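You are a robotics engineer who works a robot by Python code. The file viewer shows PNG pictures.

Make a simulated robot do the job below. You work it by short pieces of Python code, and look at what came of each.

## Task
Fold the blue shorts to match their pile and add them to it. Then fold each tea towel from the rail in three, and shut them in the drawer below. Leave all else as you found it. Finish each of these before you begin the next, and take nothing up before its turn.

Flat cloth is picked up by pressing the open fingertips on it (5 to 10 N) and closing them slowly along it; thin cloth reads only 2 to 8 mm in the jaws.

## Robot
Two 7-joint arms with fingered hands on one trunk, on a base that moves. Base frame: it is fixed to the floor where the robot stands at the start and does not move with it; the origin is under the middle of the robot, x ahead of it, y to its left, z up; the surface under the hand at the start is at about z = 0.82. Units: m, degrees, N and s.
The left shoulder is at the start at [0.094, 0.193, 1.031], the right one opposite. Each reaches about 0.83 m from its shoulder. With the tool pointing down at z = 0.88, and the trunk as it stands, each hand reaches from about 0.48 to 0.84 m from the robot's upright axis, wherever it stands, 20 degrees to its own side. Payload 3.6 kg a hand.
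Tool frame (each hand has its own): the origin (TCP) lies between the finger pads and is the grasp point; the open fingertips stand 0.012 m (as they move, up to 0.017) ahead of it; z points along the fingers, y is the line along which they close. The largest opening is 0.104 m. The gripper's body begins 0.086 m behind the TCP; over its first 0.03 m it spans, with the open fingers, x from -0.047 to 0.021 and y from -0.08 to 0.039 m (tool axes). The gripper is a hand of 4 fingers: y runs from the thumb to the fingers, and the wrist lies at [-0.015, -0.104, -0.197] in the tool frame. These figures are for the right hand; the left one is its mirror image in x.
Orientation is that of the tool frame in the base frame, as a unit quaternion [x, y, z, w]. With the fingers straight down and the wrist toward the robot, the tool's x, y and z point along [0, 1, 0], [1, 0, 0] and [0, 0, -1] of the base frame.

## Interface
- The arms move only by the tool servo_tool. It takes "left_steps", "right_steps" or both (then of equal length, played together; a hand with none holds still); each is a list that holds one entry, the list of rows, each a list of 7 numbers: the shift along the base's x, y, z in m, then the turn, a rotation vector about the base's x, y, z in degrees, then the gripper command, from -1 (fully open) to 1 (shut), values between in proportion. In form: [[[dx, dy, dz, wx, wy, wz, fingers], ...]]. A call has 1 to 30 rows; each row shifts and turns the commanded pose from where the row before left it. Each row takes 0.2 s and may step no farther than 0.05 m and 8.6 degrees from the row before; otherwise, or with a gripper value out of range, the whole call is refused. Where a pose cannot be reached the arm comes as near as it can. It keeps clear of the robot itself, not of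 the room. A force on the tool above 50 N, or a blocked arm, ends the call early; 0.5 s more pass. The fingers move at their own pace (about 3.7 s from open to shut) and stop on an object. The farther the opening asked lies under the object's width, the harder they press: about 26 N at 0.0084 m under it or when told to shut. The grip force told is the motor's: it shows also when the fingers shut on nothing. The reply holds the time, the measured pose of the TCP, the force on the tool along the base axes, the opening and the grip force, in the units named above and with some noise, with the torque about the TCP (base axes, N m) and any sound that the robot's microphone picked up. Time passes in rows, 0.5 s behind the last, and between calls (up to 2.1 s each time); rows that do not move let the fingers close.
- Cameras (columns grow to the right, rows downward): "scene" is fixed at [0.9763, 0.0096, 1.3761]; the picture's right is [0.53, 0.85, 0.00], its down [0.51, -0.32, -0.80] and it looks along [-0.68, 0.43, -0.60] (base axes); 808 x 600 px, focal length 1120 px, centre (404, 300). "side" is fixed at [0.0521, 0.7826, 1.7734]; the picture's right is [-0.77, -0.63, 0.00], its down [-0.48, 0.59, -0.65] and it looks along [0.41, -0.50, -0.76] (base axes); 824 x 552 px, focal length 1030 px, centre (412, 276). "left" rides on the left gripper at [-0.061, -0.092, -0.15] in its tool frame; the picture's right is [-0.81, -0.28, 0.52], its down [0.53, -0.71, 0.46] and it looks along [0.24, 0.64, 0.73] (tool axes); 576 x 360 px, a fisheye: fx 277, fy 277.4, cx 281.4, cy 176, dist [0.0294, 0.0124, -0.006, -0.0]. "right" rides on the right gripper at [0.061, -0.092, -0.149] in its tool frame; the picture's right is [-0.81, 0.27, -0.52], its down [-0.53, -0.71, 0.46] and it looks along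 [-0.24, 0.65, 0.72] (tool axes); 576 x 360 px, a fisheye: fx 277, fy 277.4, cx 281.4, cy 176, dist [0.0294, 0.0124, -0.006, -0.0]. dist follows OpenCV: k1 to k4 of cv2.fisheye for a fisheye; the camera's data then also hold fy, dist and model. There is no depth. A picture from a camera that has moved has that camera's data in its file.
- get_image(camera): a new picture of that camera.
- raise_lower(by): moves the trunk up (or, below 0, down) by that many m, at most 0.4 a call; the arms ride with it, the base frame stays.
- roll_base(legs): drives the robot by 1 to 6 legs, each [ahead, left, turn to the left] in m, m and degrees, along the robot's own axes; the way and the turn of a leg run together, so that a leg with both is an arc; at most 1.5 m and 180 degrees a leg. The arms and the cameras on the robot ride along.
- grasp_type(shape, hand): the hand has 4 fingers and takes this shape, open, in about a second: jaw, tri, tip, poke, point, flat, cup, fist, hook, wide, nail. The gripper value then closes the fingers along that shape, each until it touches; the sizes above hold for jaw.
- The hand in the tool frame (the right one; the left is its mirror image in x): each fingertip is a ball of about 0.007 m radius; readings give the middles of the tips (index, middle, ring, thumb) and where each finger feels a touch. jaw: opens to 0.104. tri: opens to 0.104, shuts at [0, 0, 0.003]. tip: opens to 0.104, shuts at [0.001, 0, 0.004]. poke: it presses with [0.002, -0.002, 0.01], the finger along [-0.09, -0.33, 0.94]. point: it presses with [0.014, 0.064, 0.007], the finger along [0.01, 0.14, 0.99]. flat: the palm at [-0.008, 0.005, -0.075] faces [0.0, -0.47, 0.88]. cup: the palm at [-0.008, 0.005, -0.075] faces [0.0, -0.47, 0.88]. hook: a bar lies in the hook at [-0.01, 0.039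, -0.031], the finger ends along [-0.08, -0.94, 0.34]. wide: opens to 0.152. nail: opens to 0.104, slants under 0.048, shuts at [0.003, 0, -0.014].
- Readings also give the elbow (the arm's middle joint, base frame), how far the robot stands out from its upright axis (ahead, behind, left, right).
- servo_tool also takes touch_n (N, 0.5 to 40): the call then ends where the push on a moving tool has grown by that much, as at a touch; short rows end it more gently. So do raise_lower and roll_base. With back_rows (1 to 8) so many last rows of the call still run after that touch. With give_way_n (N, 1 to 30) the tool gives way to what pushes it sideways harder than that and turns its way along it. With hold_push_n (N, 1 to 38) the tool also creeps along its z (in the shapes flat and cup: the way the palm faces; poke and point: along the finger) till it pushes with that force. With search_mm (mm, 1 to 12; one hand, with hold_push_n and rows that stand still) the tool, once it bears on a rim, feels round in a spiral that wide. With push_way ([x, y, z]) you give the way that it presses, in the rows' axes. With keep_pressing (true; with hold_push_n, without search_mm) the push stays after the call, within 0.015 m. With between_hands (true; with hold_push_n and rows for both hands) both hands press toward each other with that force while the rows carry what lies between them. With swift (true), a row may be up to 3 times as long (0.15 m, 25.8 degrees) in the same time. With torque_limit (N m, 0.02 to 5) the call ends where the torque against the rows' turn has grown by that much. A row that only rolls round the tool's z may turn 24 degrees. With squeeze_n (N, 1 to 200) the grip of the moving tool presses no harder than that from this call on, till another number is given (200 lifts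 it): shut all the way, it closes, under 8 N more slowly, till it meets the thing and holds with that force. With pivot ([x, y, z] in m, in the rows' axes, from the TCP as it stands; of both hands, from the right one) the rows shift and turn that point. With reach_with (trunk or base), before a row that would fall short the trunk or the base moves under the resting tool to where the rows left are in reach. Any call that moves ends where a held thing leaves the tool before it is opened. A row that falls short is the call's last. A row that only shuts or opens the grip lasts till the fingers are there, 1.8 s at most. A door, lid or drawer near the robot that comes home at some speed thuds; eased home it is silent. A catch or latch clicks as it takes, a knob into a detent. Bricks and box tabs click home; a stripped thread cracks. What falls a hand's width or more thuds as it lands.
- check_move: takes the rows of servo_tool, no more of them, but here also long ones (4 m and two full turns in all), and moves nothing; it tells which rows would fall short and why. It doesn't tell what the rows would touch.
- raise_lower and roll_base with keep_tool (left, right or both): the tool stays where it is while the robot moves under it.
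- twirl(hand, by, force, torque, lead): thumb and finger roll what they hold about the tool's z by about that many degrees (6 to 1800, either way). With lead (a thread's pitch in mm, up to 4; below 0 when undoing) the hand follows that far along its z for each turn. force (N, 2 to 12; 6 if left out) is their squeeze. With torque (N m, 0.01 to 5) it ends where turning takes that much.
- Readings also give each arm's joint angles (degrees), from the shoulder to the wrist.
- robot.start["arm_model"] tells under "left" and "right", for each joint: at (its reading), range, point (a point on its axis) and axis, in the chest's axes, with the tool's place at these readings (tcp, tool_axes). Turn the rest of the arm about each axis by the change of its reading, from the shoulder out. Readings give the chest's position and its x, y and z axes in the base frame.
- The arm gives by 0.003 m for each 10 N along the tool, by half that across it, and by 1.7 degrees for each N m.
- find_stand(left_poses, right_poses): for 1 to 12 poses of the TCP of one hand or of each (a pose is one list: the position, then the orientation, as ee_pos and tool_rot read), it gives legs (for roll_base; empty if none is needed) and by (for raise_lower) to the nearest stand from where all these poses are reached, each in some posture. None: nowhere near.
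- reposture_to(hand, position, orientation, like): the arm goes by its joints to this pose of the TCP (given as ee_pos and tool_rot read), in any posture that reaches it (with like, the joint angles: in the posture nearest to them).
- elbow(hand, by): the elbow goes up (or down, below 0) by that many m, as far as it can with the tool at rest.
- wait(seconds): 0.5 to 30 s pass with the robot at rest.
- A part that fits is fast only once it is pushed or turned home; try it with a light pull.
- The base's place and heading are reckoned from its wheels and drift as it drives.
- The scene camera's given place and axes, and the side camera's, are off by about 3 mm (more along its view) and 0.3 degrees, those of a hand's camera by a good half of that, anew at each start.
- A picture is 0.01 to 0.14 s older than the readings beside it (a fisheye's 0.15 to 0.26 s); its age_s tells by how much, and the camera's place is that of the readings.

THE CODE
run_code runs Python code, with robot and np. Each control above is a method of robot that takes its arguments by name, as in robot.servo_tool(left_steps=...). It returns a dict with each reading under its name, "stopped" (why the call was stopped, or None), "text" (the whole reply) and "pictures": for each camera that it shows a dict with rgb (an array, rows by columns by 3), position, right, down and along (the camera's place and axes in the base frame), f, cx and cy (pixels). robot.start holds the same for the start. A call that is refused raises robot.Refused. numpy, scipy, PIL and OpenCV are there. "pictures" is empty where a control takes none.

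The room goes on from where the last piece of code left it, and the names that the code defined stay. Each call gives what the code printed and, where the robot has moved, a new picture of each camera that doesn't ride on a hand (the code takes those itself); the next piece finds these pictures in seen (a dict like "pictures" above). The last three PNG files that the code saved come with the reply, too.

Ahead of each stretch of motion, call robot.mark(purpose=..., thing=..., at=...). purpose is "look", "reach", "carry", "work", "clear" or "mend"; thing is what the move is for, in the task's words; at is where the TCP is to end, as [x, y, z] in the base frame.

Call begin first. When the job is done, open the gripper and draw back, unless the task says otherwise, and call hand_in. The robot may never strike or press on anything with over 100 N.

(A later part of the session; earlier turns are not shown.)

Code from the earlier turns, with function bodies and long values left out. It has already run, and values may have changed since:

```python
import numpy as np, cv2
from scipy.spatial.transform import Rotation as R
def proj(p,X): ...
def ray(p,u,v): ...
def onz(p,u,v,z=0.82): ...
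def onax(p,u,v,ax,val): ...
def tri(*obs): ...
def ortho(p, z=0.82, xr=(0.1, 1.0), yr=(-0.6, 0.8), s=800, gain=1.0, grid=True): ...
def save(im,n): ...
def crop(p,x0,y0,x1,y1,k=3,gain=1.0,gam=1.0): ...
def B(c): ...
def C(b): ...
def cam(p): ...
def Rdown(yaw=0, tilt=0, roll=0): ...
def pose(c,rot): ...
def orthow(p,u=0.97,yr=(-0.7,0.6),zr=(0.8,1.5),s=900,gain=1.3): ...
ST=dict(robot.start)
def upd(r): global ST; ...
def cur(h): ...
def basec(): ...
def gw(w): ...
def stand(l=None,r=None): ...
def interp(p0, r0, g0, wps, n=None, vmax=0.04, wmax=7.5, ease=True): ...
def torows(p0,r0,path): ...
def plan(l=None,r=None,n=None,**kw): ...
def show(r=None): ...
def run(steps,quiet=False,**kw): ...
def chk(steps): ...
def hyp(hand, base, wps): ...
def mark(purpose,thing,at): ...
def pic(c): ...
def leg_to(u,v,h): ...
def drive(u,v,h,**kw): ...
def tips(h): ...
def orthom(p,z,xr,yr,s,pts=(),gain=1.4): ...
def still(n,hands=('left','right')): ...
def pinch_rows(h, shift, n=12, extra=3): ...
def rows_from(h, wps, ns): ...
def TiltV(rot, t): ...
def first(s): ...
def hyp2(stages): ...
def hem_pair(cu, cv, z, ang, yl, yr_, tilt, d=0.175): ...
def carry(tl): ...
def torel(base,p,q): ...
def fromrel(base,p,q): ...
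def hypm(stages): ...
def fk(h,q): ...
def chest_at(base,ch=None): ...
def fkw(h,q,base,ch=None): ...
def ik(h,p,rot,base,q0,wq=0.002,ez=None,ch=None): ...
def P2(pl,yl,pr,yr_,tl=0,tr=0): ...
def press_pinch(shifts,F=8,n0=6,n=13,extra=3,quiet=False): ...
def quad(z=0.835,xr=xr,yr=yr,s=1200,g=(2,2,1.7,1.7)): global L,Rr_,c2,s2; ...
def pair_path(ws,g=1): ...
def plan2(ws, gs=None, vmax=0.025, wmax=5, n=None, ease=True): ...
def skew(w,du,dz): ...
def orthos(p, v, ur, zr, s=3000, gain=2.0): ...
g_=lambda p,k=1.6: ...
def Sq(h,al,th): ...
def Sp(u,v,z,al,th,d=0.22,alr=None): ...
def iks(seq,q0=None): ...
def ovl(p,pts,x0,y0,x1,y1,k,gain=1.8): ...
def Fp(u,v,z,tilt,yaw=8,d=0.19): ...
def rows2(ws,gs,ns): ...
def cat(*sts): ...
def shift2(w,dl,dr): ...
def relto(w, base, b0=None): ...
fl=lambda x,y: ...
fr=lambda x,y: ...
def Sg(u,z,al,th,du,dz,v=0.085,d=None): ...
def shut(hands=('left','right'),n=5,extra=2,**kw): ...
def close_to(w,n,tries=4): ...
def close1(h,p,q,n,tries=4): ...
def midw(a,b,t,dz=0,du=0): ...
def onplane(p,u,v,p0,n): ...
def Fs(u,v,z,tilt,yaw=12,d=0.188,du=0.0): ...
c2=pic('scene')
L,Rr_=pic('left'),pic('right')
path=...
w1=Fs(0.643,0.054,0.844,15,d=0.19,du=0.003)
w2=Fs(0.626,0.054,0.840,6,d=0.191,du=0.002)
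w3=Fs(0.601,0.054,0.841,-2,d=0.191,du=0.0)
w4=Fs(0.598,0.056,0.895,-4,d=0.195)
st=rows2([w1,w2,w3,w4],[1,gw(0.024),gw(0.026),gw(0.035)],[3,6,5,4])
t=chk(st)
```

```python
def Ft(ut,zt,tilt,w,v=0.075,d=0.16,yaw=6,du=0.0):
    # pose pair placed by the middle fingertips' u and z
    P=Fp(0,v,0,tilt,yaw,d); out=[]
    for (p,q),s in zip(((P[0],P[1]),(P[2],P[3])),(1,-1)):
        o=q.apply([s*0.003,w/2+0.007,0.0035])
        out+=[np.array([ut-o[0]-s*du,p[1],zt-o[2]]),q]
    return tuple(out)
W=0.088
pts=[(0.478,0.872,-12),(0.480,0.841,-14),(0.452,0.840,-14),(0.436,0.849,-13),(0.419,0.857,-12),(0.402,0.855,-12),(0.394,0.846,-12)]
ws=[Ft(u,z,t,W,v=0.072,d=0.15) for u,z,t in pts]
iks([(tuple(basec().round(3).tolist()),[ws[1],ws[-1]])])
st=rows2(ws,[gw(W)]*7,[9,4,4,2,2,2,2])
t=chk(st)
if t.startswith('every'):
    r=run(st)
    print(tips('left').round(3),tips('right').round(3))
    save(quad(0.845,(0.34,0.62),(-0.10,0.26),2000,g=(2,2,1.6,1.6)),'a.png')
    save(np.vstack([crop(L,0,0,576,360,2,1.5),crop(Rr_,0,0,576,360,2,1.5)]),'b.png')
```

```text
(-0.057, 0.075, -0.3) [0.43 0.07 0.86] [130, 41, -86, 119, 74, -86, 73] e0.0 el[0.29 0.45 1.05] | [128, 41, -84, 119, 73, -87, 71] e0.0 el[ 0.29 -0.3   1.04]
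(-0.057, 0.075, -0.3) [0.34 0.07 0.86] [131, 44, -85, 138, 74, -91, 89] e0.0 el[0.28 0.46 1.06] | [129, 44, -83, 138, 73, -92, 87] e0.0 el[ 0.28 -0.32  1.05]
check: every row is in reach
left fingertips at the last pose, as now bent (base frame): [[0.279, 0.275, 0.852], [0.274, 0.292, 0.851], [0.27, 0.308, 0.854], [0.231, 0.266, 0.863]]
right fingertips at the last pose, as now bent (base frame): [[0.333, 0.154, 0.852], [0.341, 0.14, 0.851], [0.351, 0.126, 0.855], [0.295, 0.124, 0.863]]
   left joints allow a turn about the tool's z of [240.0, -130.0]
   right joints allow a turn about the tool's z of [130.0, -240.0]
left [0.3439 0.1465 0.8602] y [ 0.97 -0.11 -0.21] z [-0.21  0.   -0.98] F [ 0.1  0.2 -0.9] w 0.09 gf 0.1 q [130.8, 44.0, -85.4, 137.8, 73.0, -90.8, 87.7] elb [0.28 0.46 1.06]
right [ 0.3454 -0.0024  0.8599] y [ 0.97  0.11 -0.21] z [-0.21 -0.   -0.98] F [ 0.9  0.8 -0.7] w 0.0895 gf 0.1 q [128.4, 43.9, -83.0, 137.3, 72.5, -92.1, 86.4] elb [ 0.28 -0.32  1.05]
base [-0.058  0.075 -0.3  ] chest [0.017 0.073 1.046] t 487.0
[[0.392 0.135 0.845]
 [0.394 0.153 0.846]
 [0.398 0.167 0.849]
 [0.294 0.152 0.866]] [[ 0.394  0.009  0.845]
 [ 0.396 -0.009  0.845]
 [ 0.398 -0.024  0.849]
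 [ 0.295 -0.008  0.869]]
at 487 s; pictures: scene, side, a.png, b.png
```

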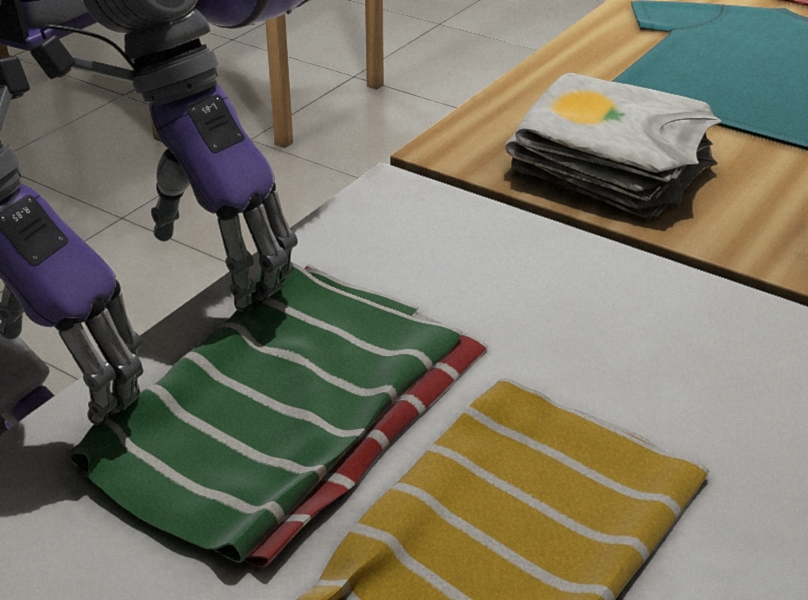

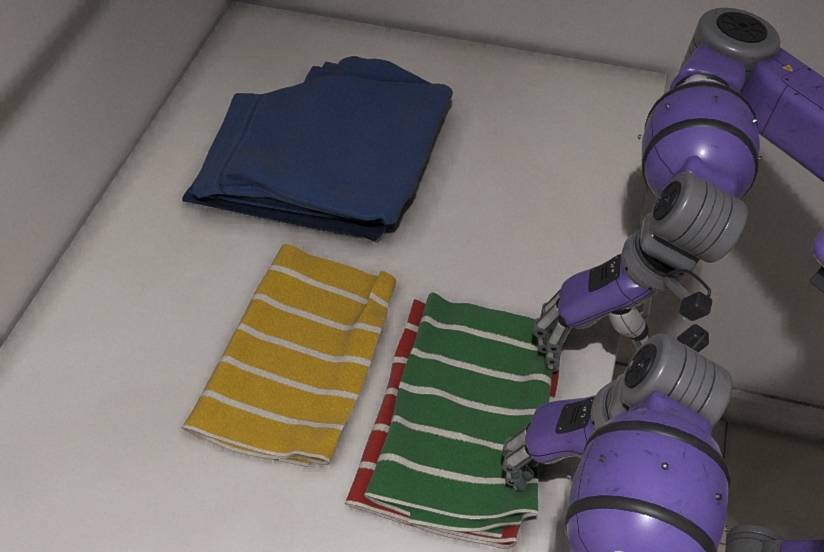

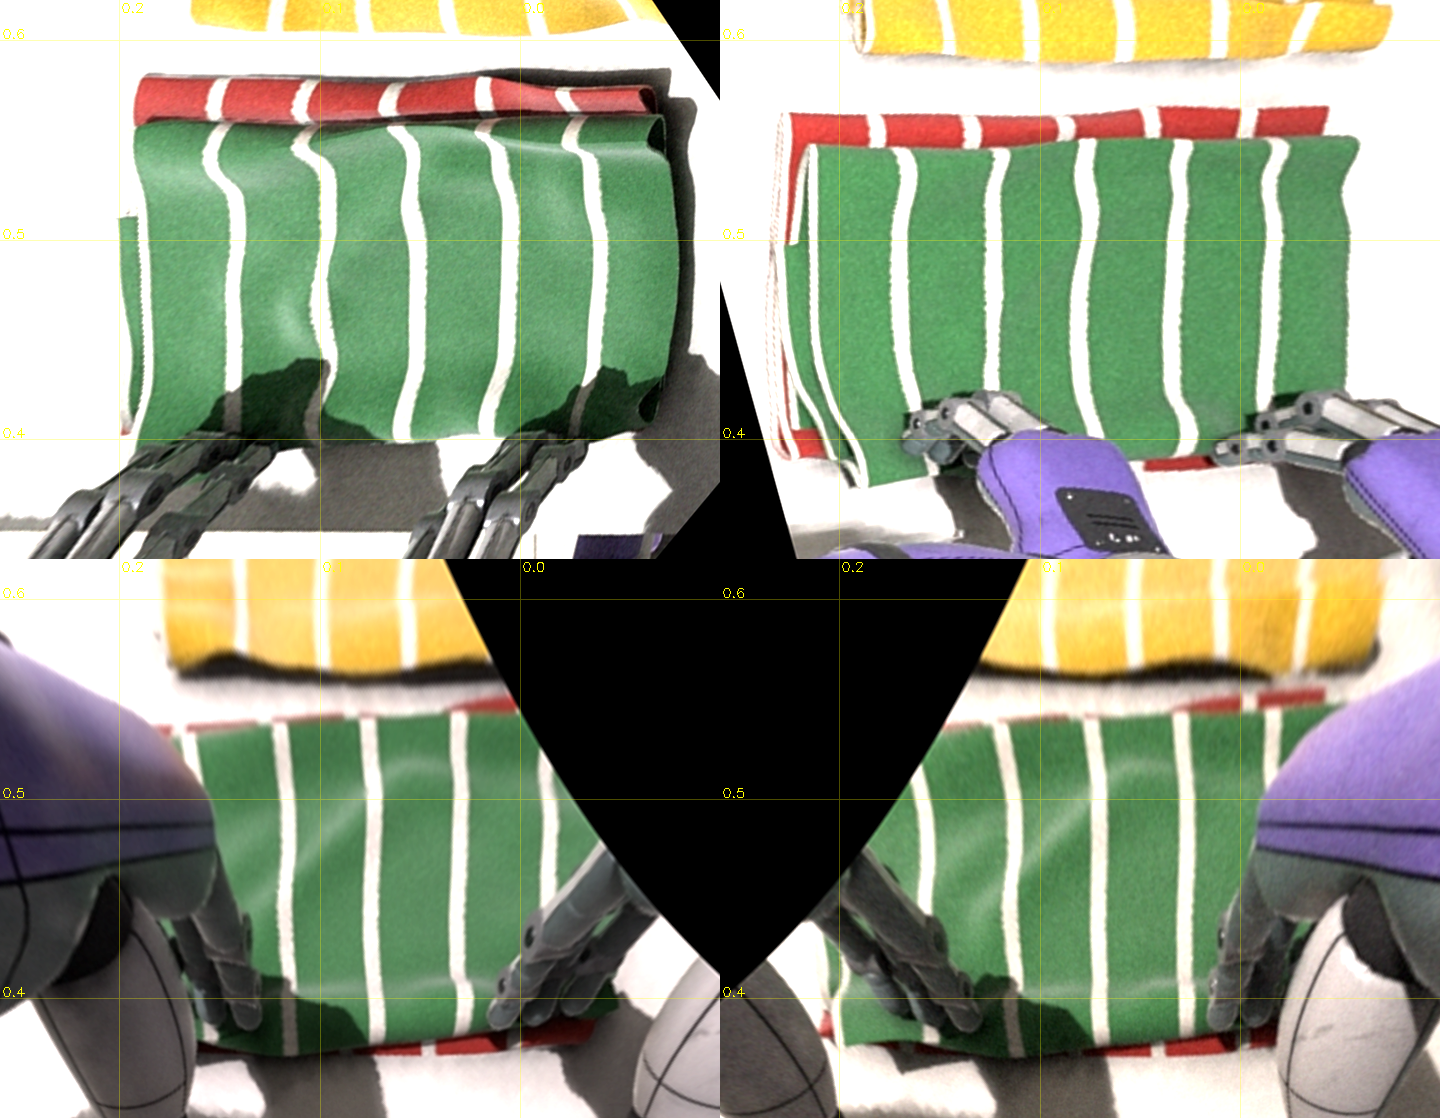

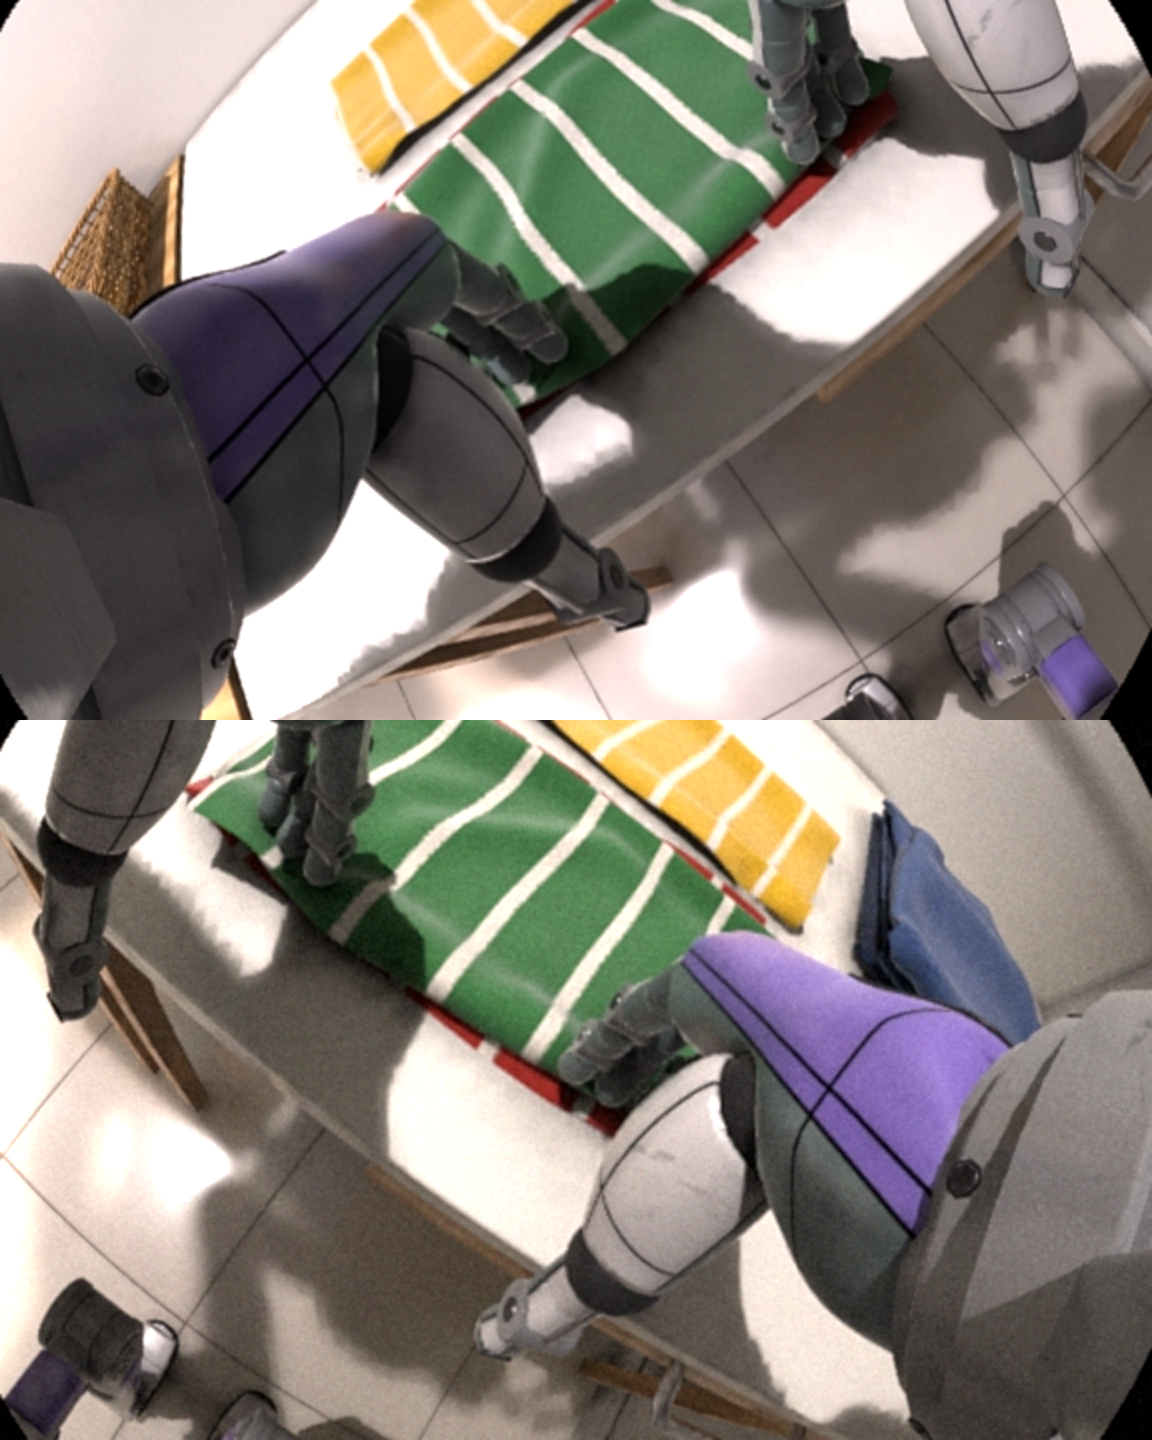

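```python
save(np.hstack([crop(L,490,30,576,130,7,2.0),crop(Rr_,270,290,420,360,6,2.0).repeat(1,0)[:420].copy() if False else np.vstack([crop(Rr_,270,290,420,360,6,2.0),np.zeros((280,900,3),np.uint8)])]),'a.png')
def Hd(u,tilt=55,v=-0.228,z=0.75): return (np.array([u,v,z]),R.from_euler('y',-tilt,degrees=True)*Rdown(0))
print(Hd(0.3)[1].as_matrix().round(2))
for b in [(-0.33,0.02,-12),(-0.38,0.02,-12),(-0.42,0.02,-12),(-0.36,0.0,-5)]:
    for tl in (50,60):
        t=hyp('right',b,[Hd(0.24,tl,z=0.80),Hd(0.30,tl),Hd(0.2,tl),Hd(0.12,tl),Hd(0.06,tl),Hd(0.02,tl)])
        print(b,tl,t.split('\n')[0][:200])
    q=ST['right_joint angles']
    for u in (0.3,0.15,0.04):
        s=ik('right',*Hd(u,55),b,q); q=s[0]; print('   ',u,s[0].astype(int),s[1],s[2])
```

```text
[[ 0.    0.57  0.82]
 [ 1.    0.    0.  ]
 [ 0.    0.82 -0.57]]
(-0.33, 0.02, -12) 50 every row is in reach
(-0.33, 0.02, -12) 60 every row is in reach
    0.3 [ 110   40 -117   97  -44  -62  131] 0.0 [-0.08 -0.42  0.95]
    0.15 [ 105   56 -124  125  -55  -77  123] 0.0 [-0.16 -0.46  0.94]
    0.04 [  97   65 -133  137  -72  -86  119] 0.0 [-0.22 -0.48  0.94]
(-0.38, 0.02, -12) 50 every row is in reach
(-0.38, 0.02, -12) 60 every row is in reach
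    0.3 [ 111   34 -116   85  -42  -57  135] 0.0 [-0.1  -0.39  0.95]
    0.15 [ 108   51 -122  117  -50  -73  125] 0.0 [-0.18 -0.45  0.95]
    0.04 [ 102   61 -129  132  -63  -83  120] 0.0 [-0.24 -0.47  0.94]
(-0.42, 0.02, -12) 50 every row is in reach
(-0.42, 0.02, -12) 60 every row is in reach
    0.3 [ 113   27 -118   73  -42  -52  141] 0.0 [-0.12 -0.36  0.95]
    0.15 [ 112   46 -123  110  -46  -71  129] 0.0 [-0.19 -0.44  0.96]
    0.04 [ 107   56 -130  127  -57  -81  123] 0.0 [-0.25 -0.47  0.95]
(-0.36, 0.0, -5) 50 every row is in reach
(-0.36, 0.0, -5) 60 every row is in reach
    0.3 [ 110   44 -116   96  -42  -64  131] 0.0 [-0.07 -0.42  0.95]
    0.15 [ 104   59 -123  124  -53  -81  123] 0.0 [-0.14 -0.47  0.95]
    0.04 [  95   66 -131  137  -69  -92  118] 0.0 [-0.19 -0.48  0.94]
at 487 s; pictures: scene, side, a.png
```

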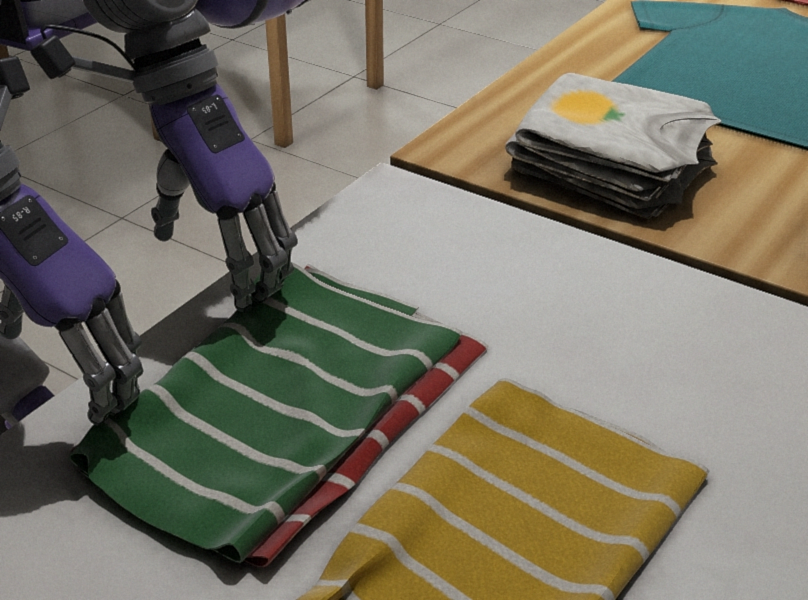

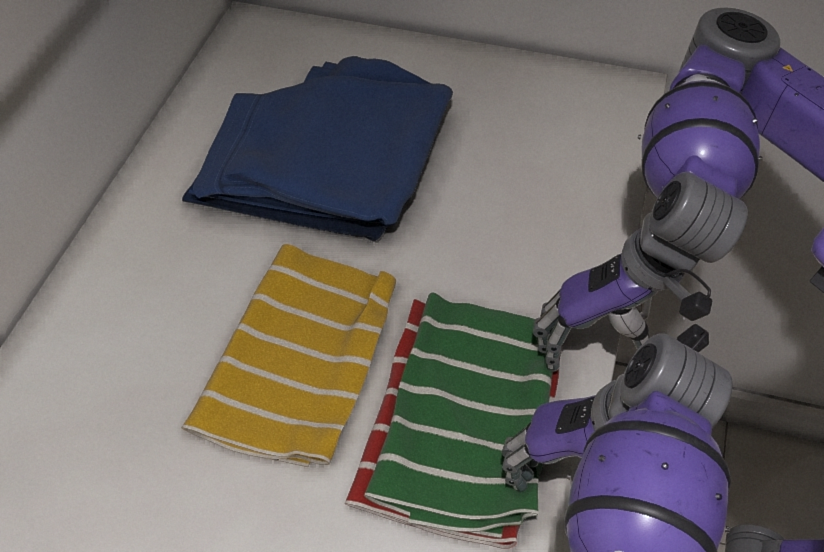

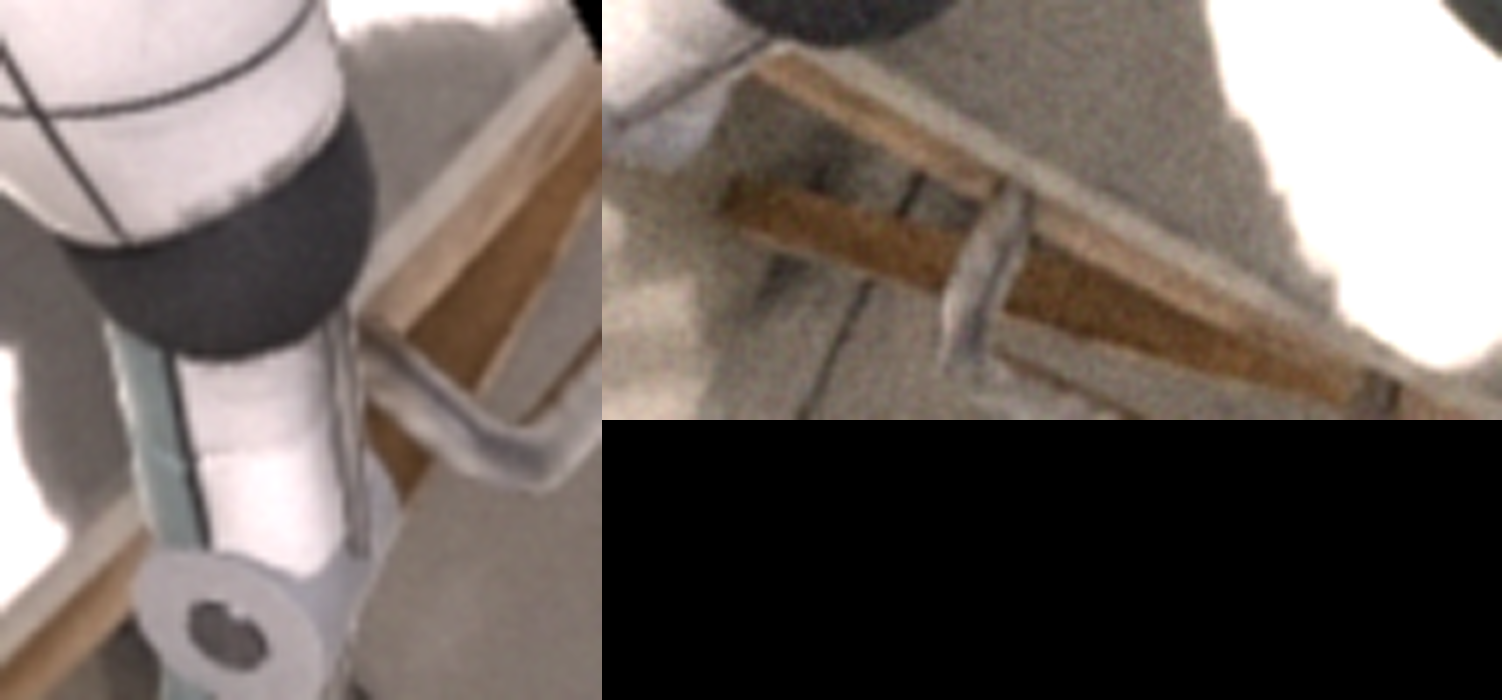

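```python
for px in [(168,143),(283,146),(375,88)]: print(onz(c2,*px,0.0).round(2))
print(tri((L,490+530/7,30+465/7),(Rr_,270+(965-602)/6,290+365/6)))
print(ST['stands out'])
```

```text
[-1.01  1.37  0.  ]
[-0.76  1.52  0.  ]
[-0.76  1.92  0.  ]
(array([ 0.2972, -0.1729,  0.7435]), [[0.1, 0.1], [0.0, -0.1]])
[0.49, 0.29, 0.45, 0.45]
at 487 s; pictures: none, as the robot has not moved
```

```python
wa=Ft(0.396,0.835,-12,W,v=0.072,d=0.15)
r=run(rows2([wa],[gw(W)],[3]),touch_n=4,quiet=True); print(r['stopped'],C(ST['left_force']).round(1),C(ST['right_force']).round(1),tips('left')[:2].round(3))
wb=Ft(0.400,0.895,-6,0.07,v=0.072,d=0.17)
mark('clear','green tea towel',wb[0])
r=run(plan2([wb],[gw(0.07)],vmax=0.02),quiet=True)
mark('reach','drawer',[0.24,-0.228,0.79])
r=drive(-0.35,0.025,-12)
L,Rr_=pic('left'),pic('right')
save(np.vstack([crop(L,0,0,576,360,2,1.5),crop(Rr_,0,0,576,360,2,1.5)]),'b.png')
```

```text
stopped in row 3 (right hand): the force on the tool changed by as much as was asked; the commanded pose now lies on the row's line, as far along as the tool got [ 0.1  0.7 -0.4] [ 1.1  1.  -0.3] [[0.395 0.136 0.835]
 [0.396 0.154 0.837]]
left [0.0684 0.0204 0.9027] y [ 0.94 -0.31 -0.11] z [-0.11  0.02 -0.99] F [-0.1  0.3 -0.4] w 0.0706 gf 0.0 q [134.6, 46.2, -80.9, 138.3, 74.6, -92.8, 85.4] elb [0.05 0.35 1.07]
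right [ 0.0334 -0.1458  0.9032] y [ 0.99 -0.11 -0.11] z [-0.11  0.03 -0.99] F [ 1.1  0.3 -1.2] w 0.0701 gf 0.1 q [132.4, 46.1, -78.4, 138.1, 74.2, -94.4, 84.5] elb [-0.12 -0.43  1.07]
base [ -0.359   0.024 -12.4  ] chest [-0.283  0.01   1.046] t 492.3
at 492 s; pictures: scene, side, b.png
```

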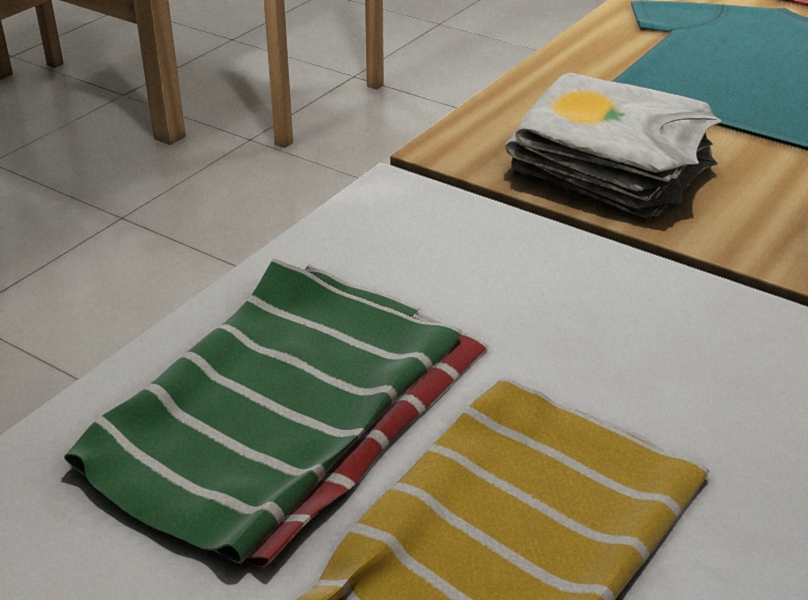

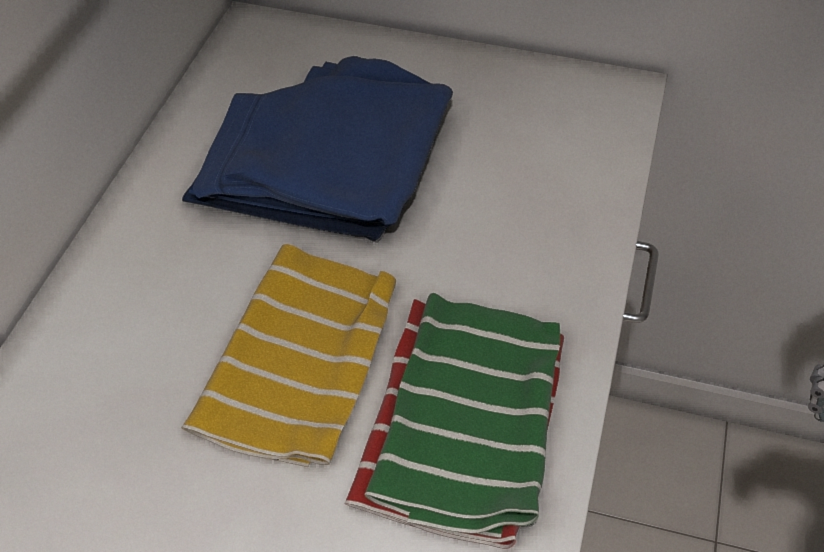

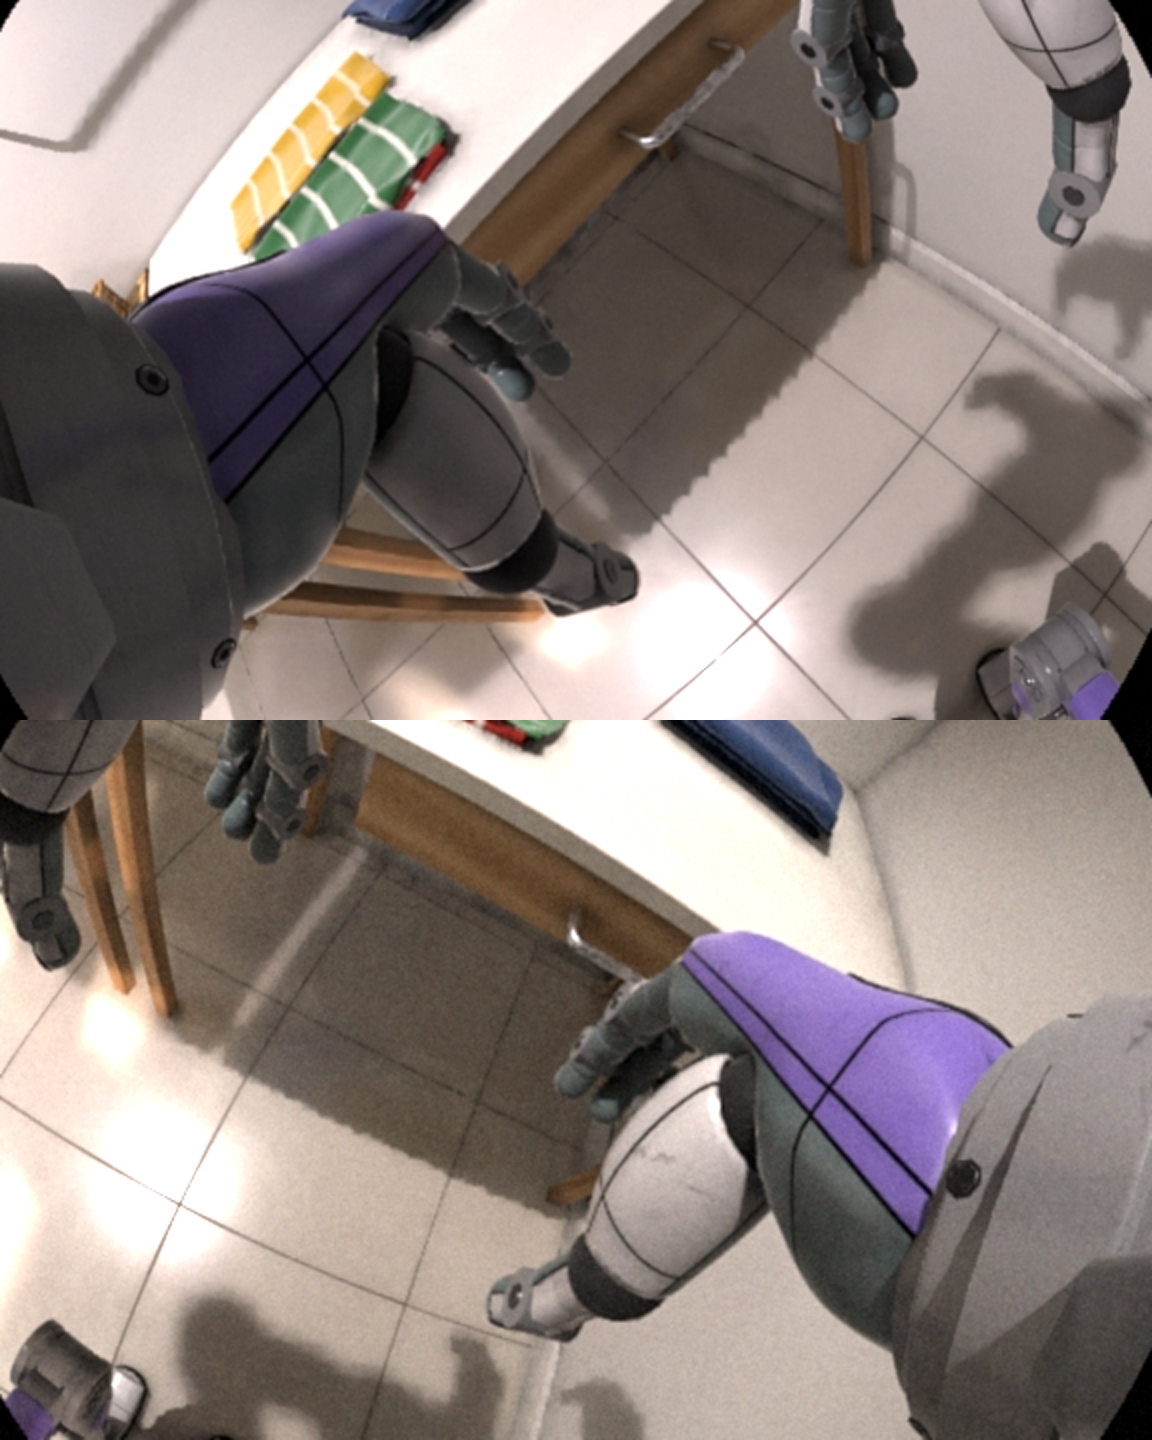

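```python
s2=pic('side')
save(np.hstack([crop(L,290,0,400,100,7,2.0),crop(Rr_,260,70,350,170,7,2.0)]),'a.png')
save(crop(s2,600,220,680,340,7,1.6),'b.png')
```

```text
at 492 s; pictures: a.png, b.png
```

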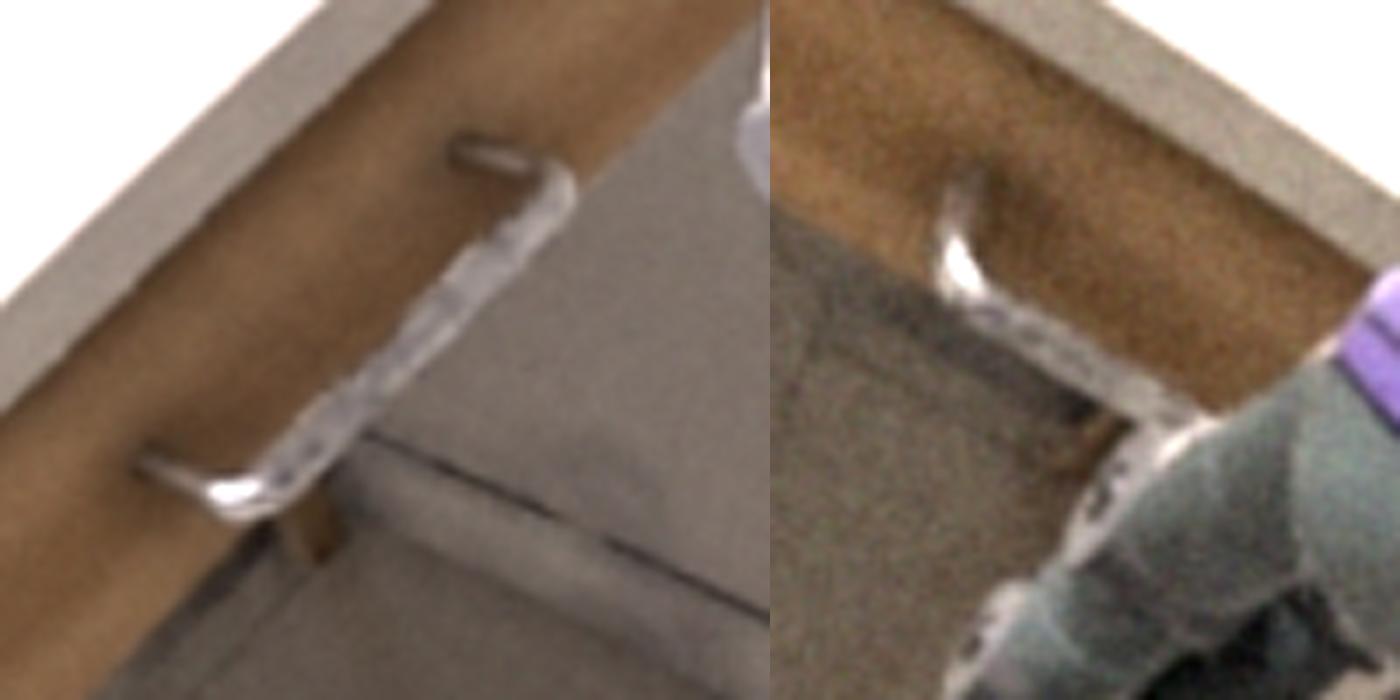

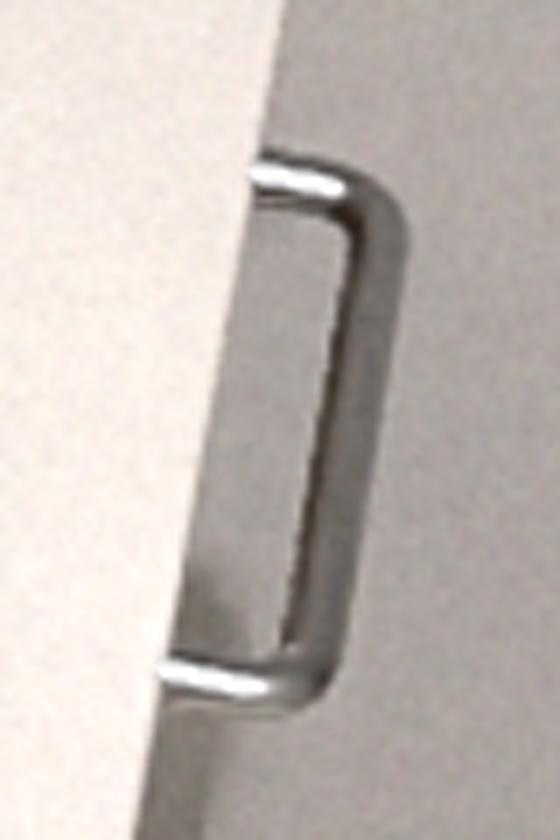

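```python
print('left bend',tri((L,290+250/7,500/7),(Rr_,260+(962-770)/7,70+285/7)),tri((L,290+250/7,500/7),(Rr_,260+(962-770)/7,70+285/7),(s2,600+298/7,220+678/7)))
print('right bend',tri((L,290+558/7,185/7),(s2,600+368/7,220+208/7)))
print('left root',tri((L,290+145/7,460/7),(Rr_,260+(968-770)/7,70+175/7)))
print(onax(Rr_,178,53,0,0.335),onax(Rr_,188,22,0,0.335),onax(Rr_,186,12,0,0.326),onax(Rr_,204,0,0,0.326))
print(onax(L,290+130/7,670/7,0,0.335),onax(L,290+0/7,415/7,0,0.326),onax(L,290+0/7,300/7,0,0.326))
```

```text
left bend (array([ 0.3138, -0.177 ,  0.7311]), [[-0.0, -0.0], [-0.0, 0.0]]) (array([ 0.2995, -0.1717,  0.7451]), [[0.7, -0.7], [-0.5, -0.5], [-0.1, 0.3]])
right bend (array([ 0.3007, -0.2938,  0.744 ]), [[-0.1, 0.3], [0.1, -0.5]])
left root (array([ 0.3242, -0.1625,  0.7554]), [[0.2, 0.3], [0.2, -0.3]])
[0.335      0.04509308 0.70566034] [0.335      0.04417475 0.77806315] [0.326      0.04950914 0.80064771] [0.326      0.02860795 0.83489376]
[ 0.335      -0.13230799  0.69875979] [ 0.326      -0.13821779  0.79589855] [ 0.326      -0.15359941  0.81871523]
at 492 s; pictures: none, as the robot has not moved
```

```python
hp,hq=Hd(0.302,57,-0.222,0.7425)
zt=hq.as_matrix()[:,2]
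st=plan(r=[(hp-0.06*zt,hq,gw(0.04))],vmax=0.025,wmax=6)
t=chk(st)
if t.startswith('every'):
    mark('reach','drawer',hp)
    r=run(st)
    L,Rr_=pic('left'),pic('right')
    ims=[]
    for p in (L,Rr_):
        im=crop(p,0,0,576,360,2,1.7)
        for v in (-0.17,-0.2,-0.232,-0.26,-0.294):
            uv=proj(p,np.array([0.298,v,0.745])); cv2.circle(im,(int(uv[0]*2+0.5),int(uv[1]*2+0.5)),3,(255,0,0),-1)
        ims.append(im)
    save(np.vstack(ims),'b.png')
```

```text
check: every row is in reach
right fingertips at the last pose, as now bent (base frame): [[0.341, -0.084, 0.808], [0.348, -0.1, 0.808], [0.352, -0.115, 0.812], [0.301, -0.109, 0.738]]
   right joints allow a turn about the tool's z of [200.0, -110.0]
left [0.0682 0.0203 0.9026] y [ 0.94 -0.31 -0.11] z [-0.11  0.02 -0.99] F [-0.1  0.1 -0.4] w 0.0706 gf 0.0 q [134.7, 46.2, -80.8, 138.3, 74.7, -92.9, 85.4] elb [0.05 0.35 1.07]
right [ 0.2515 -0.222   0.7748] y [0.55 0.   0.84] z [ 0.84  0.   -0.55] F [ 1.9 -0.1 -0.8] w 0.0408 gf 0.0 q [93.6, 46.9, -92.9, 103.7, -49.0, -54.5, 117.1] elb [-0.16 -0.43  0.91]
base [ -0.36    0.024 -12.4  ] chest [-0.283  0.01   1.046] t 495.6
at 496 s; pictures: scene, side, b.png
```

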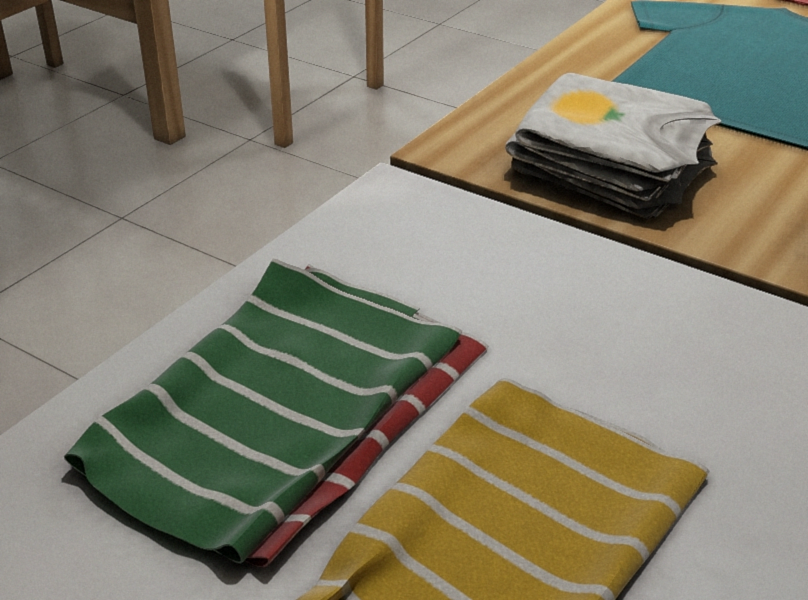

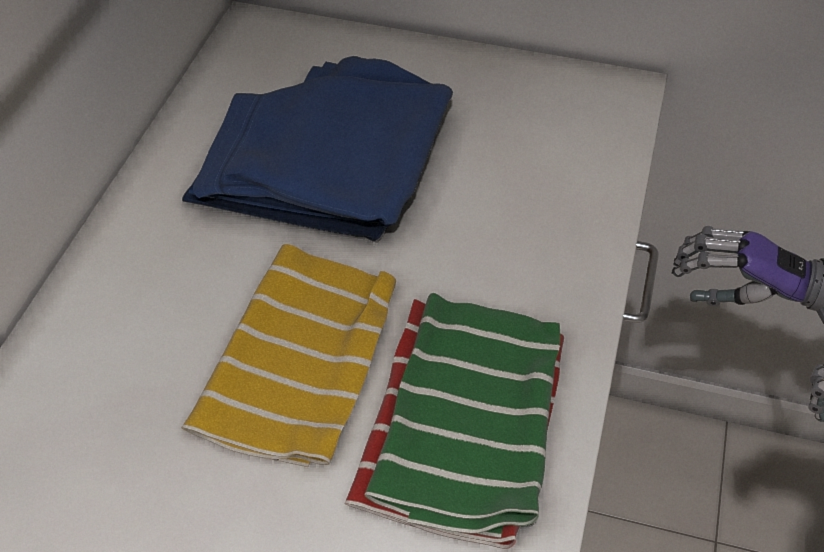

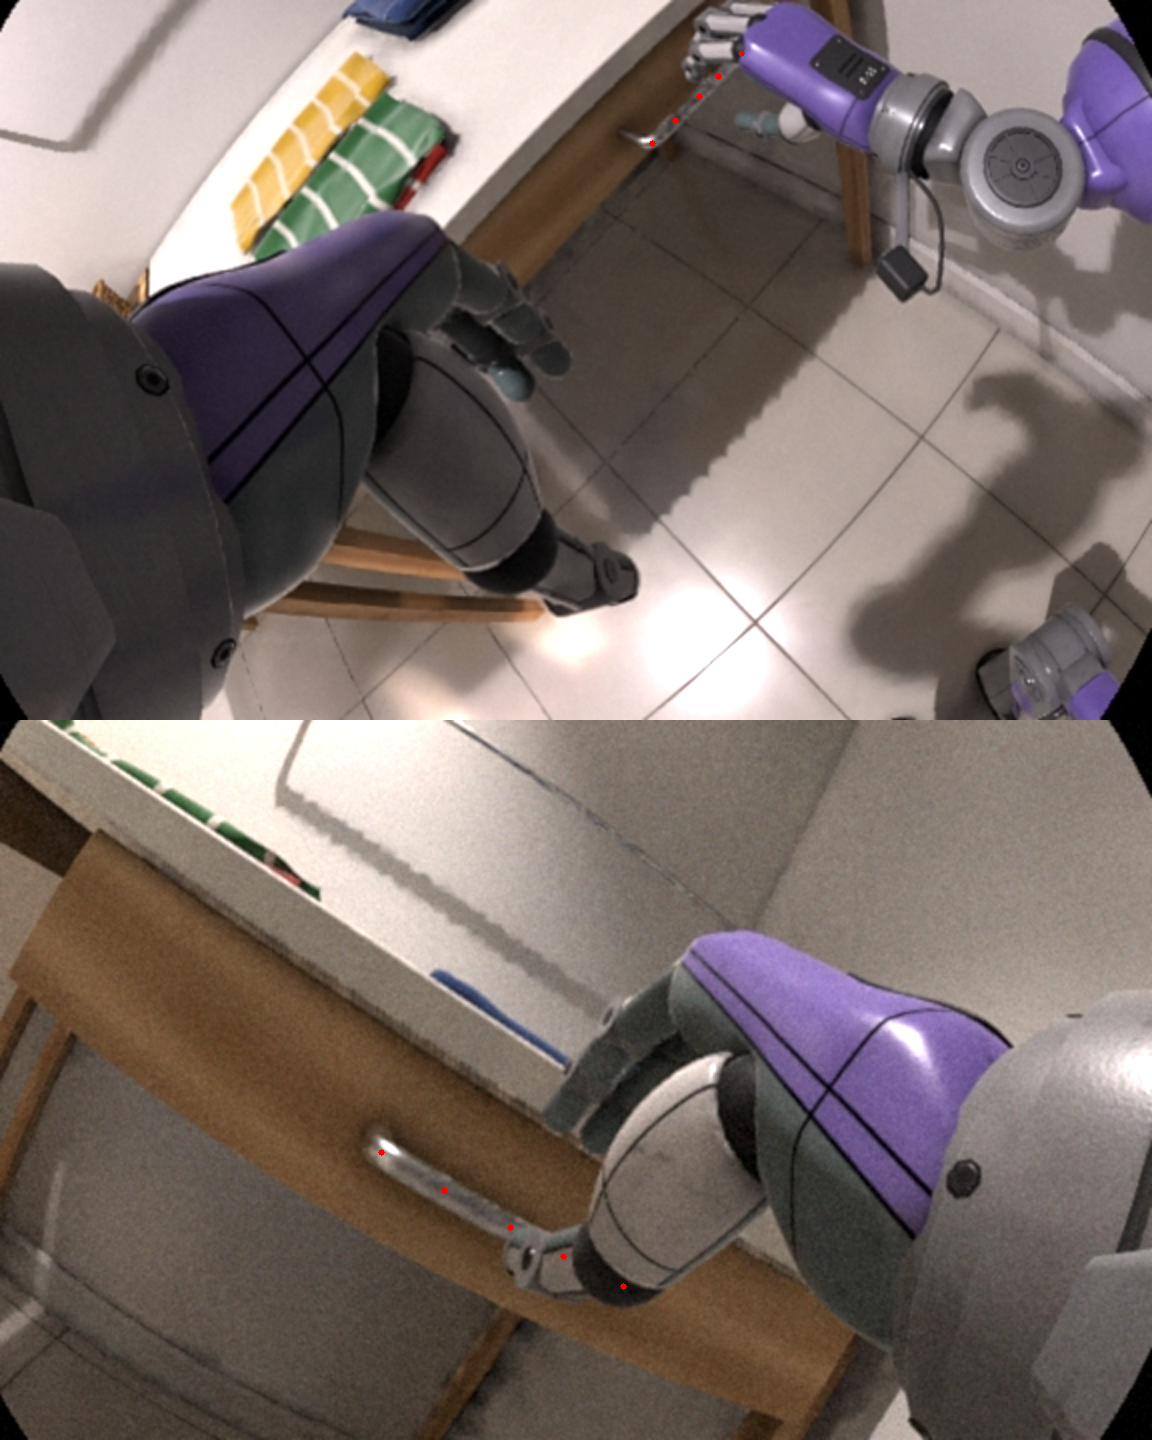

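```python
hp=np.array([0.3015,-0.222,0.743])
r=run({'right_steps':rows_from('right',[(hp,hq,gw(0.038))],[6])},touch_n=5)
if not r['stopped']:
    r=close1('right',hp,hq,8); show(r)
    L,Rr_=pic('left'),pic('right')
    save(np.hstack([crop(L,280,0,440,120,5,1.8),crop(Rr_,180,150,340,270,5,1.8)]),'b.png')
```

```text
right joints allow a turn about the tool's z of [200.0, -120.0]
left [0.0681 0.0205 0.9025] y [ 0.94 -0.31 -0.11] z [-0.11  0.02 -0.99] F [-0.1  0.3 -0.5] w 0.0706 gf 0.1 q [134.6, 46.2, -80.9, 138.3, 74.6, -92.8, 85.4] elb [0.05 0.35 1.07]
right [ 0.3009 -0.2215  0.7436] y [ 0.54 -0.    0.84] z [ 0.84  0.   -0.54] F [ 1.9 -0.1 -0.8] w 0.0396 gf 0.0 q [93.0, 38.1, -92.5, 86.9, -54.3, -49.7, 125.5] elb [-0.13 -0.39  0.89]
base [ -0.36    0.024 -12.4  ] chest [-0.283  0.01   1.046] t 498.4
0 None 0.0041 26.2
   left_mean force [-0.16, 0.21, -0.48]
   right_mean force [7.25, 3.23, -3.57]
   right_touch [[0.0064, 0.0067, -0.0045], [-0.0115, 0.0054, -0.0035], [-0.0274, 0.0075, -0.0045], [0.001, -0.003, -0.0062]]
   right joints allow a turn about the tool's z of [200.0, -120.0]
left [0.0691 0.0202 0.9021] y [ 0.94 -0.31 -0.11] z [-0.11  0.02 -0.99] F [-0.1  0.4 -0.4] w 0.0706 gf 0.1 q [134.6, 46.2, -80.9, 138.3, 74.6, -92.9, 85.4] elb [0.05 0.35 1.07]
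right [ 0.3041 -0.2217  0.7379] y [ 0.55 -0.    0.84] z [ 0.84 -0.   -0.55] F [ 8.1  0.  -3.1] w 0.0041 gf 26.2 q [92.7, 37.3, -92.4, 85.7, -54.3, -49.7, 125.7] elb [-0.13 -0.39  0.89]
base [ -0.36    0.024 -12.4  ] chest [-0.282  0.01   1.046] t 502.3
at 502 s; pictures: scene, side, b.png
```

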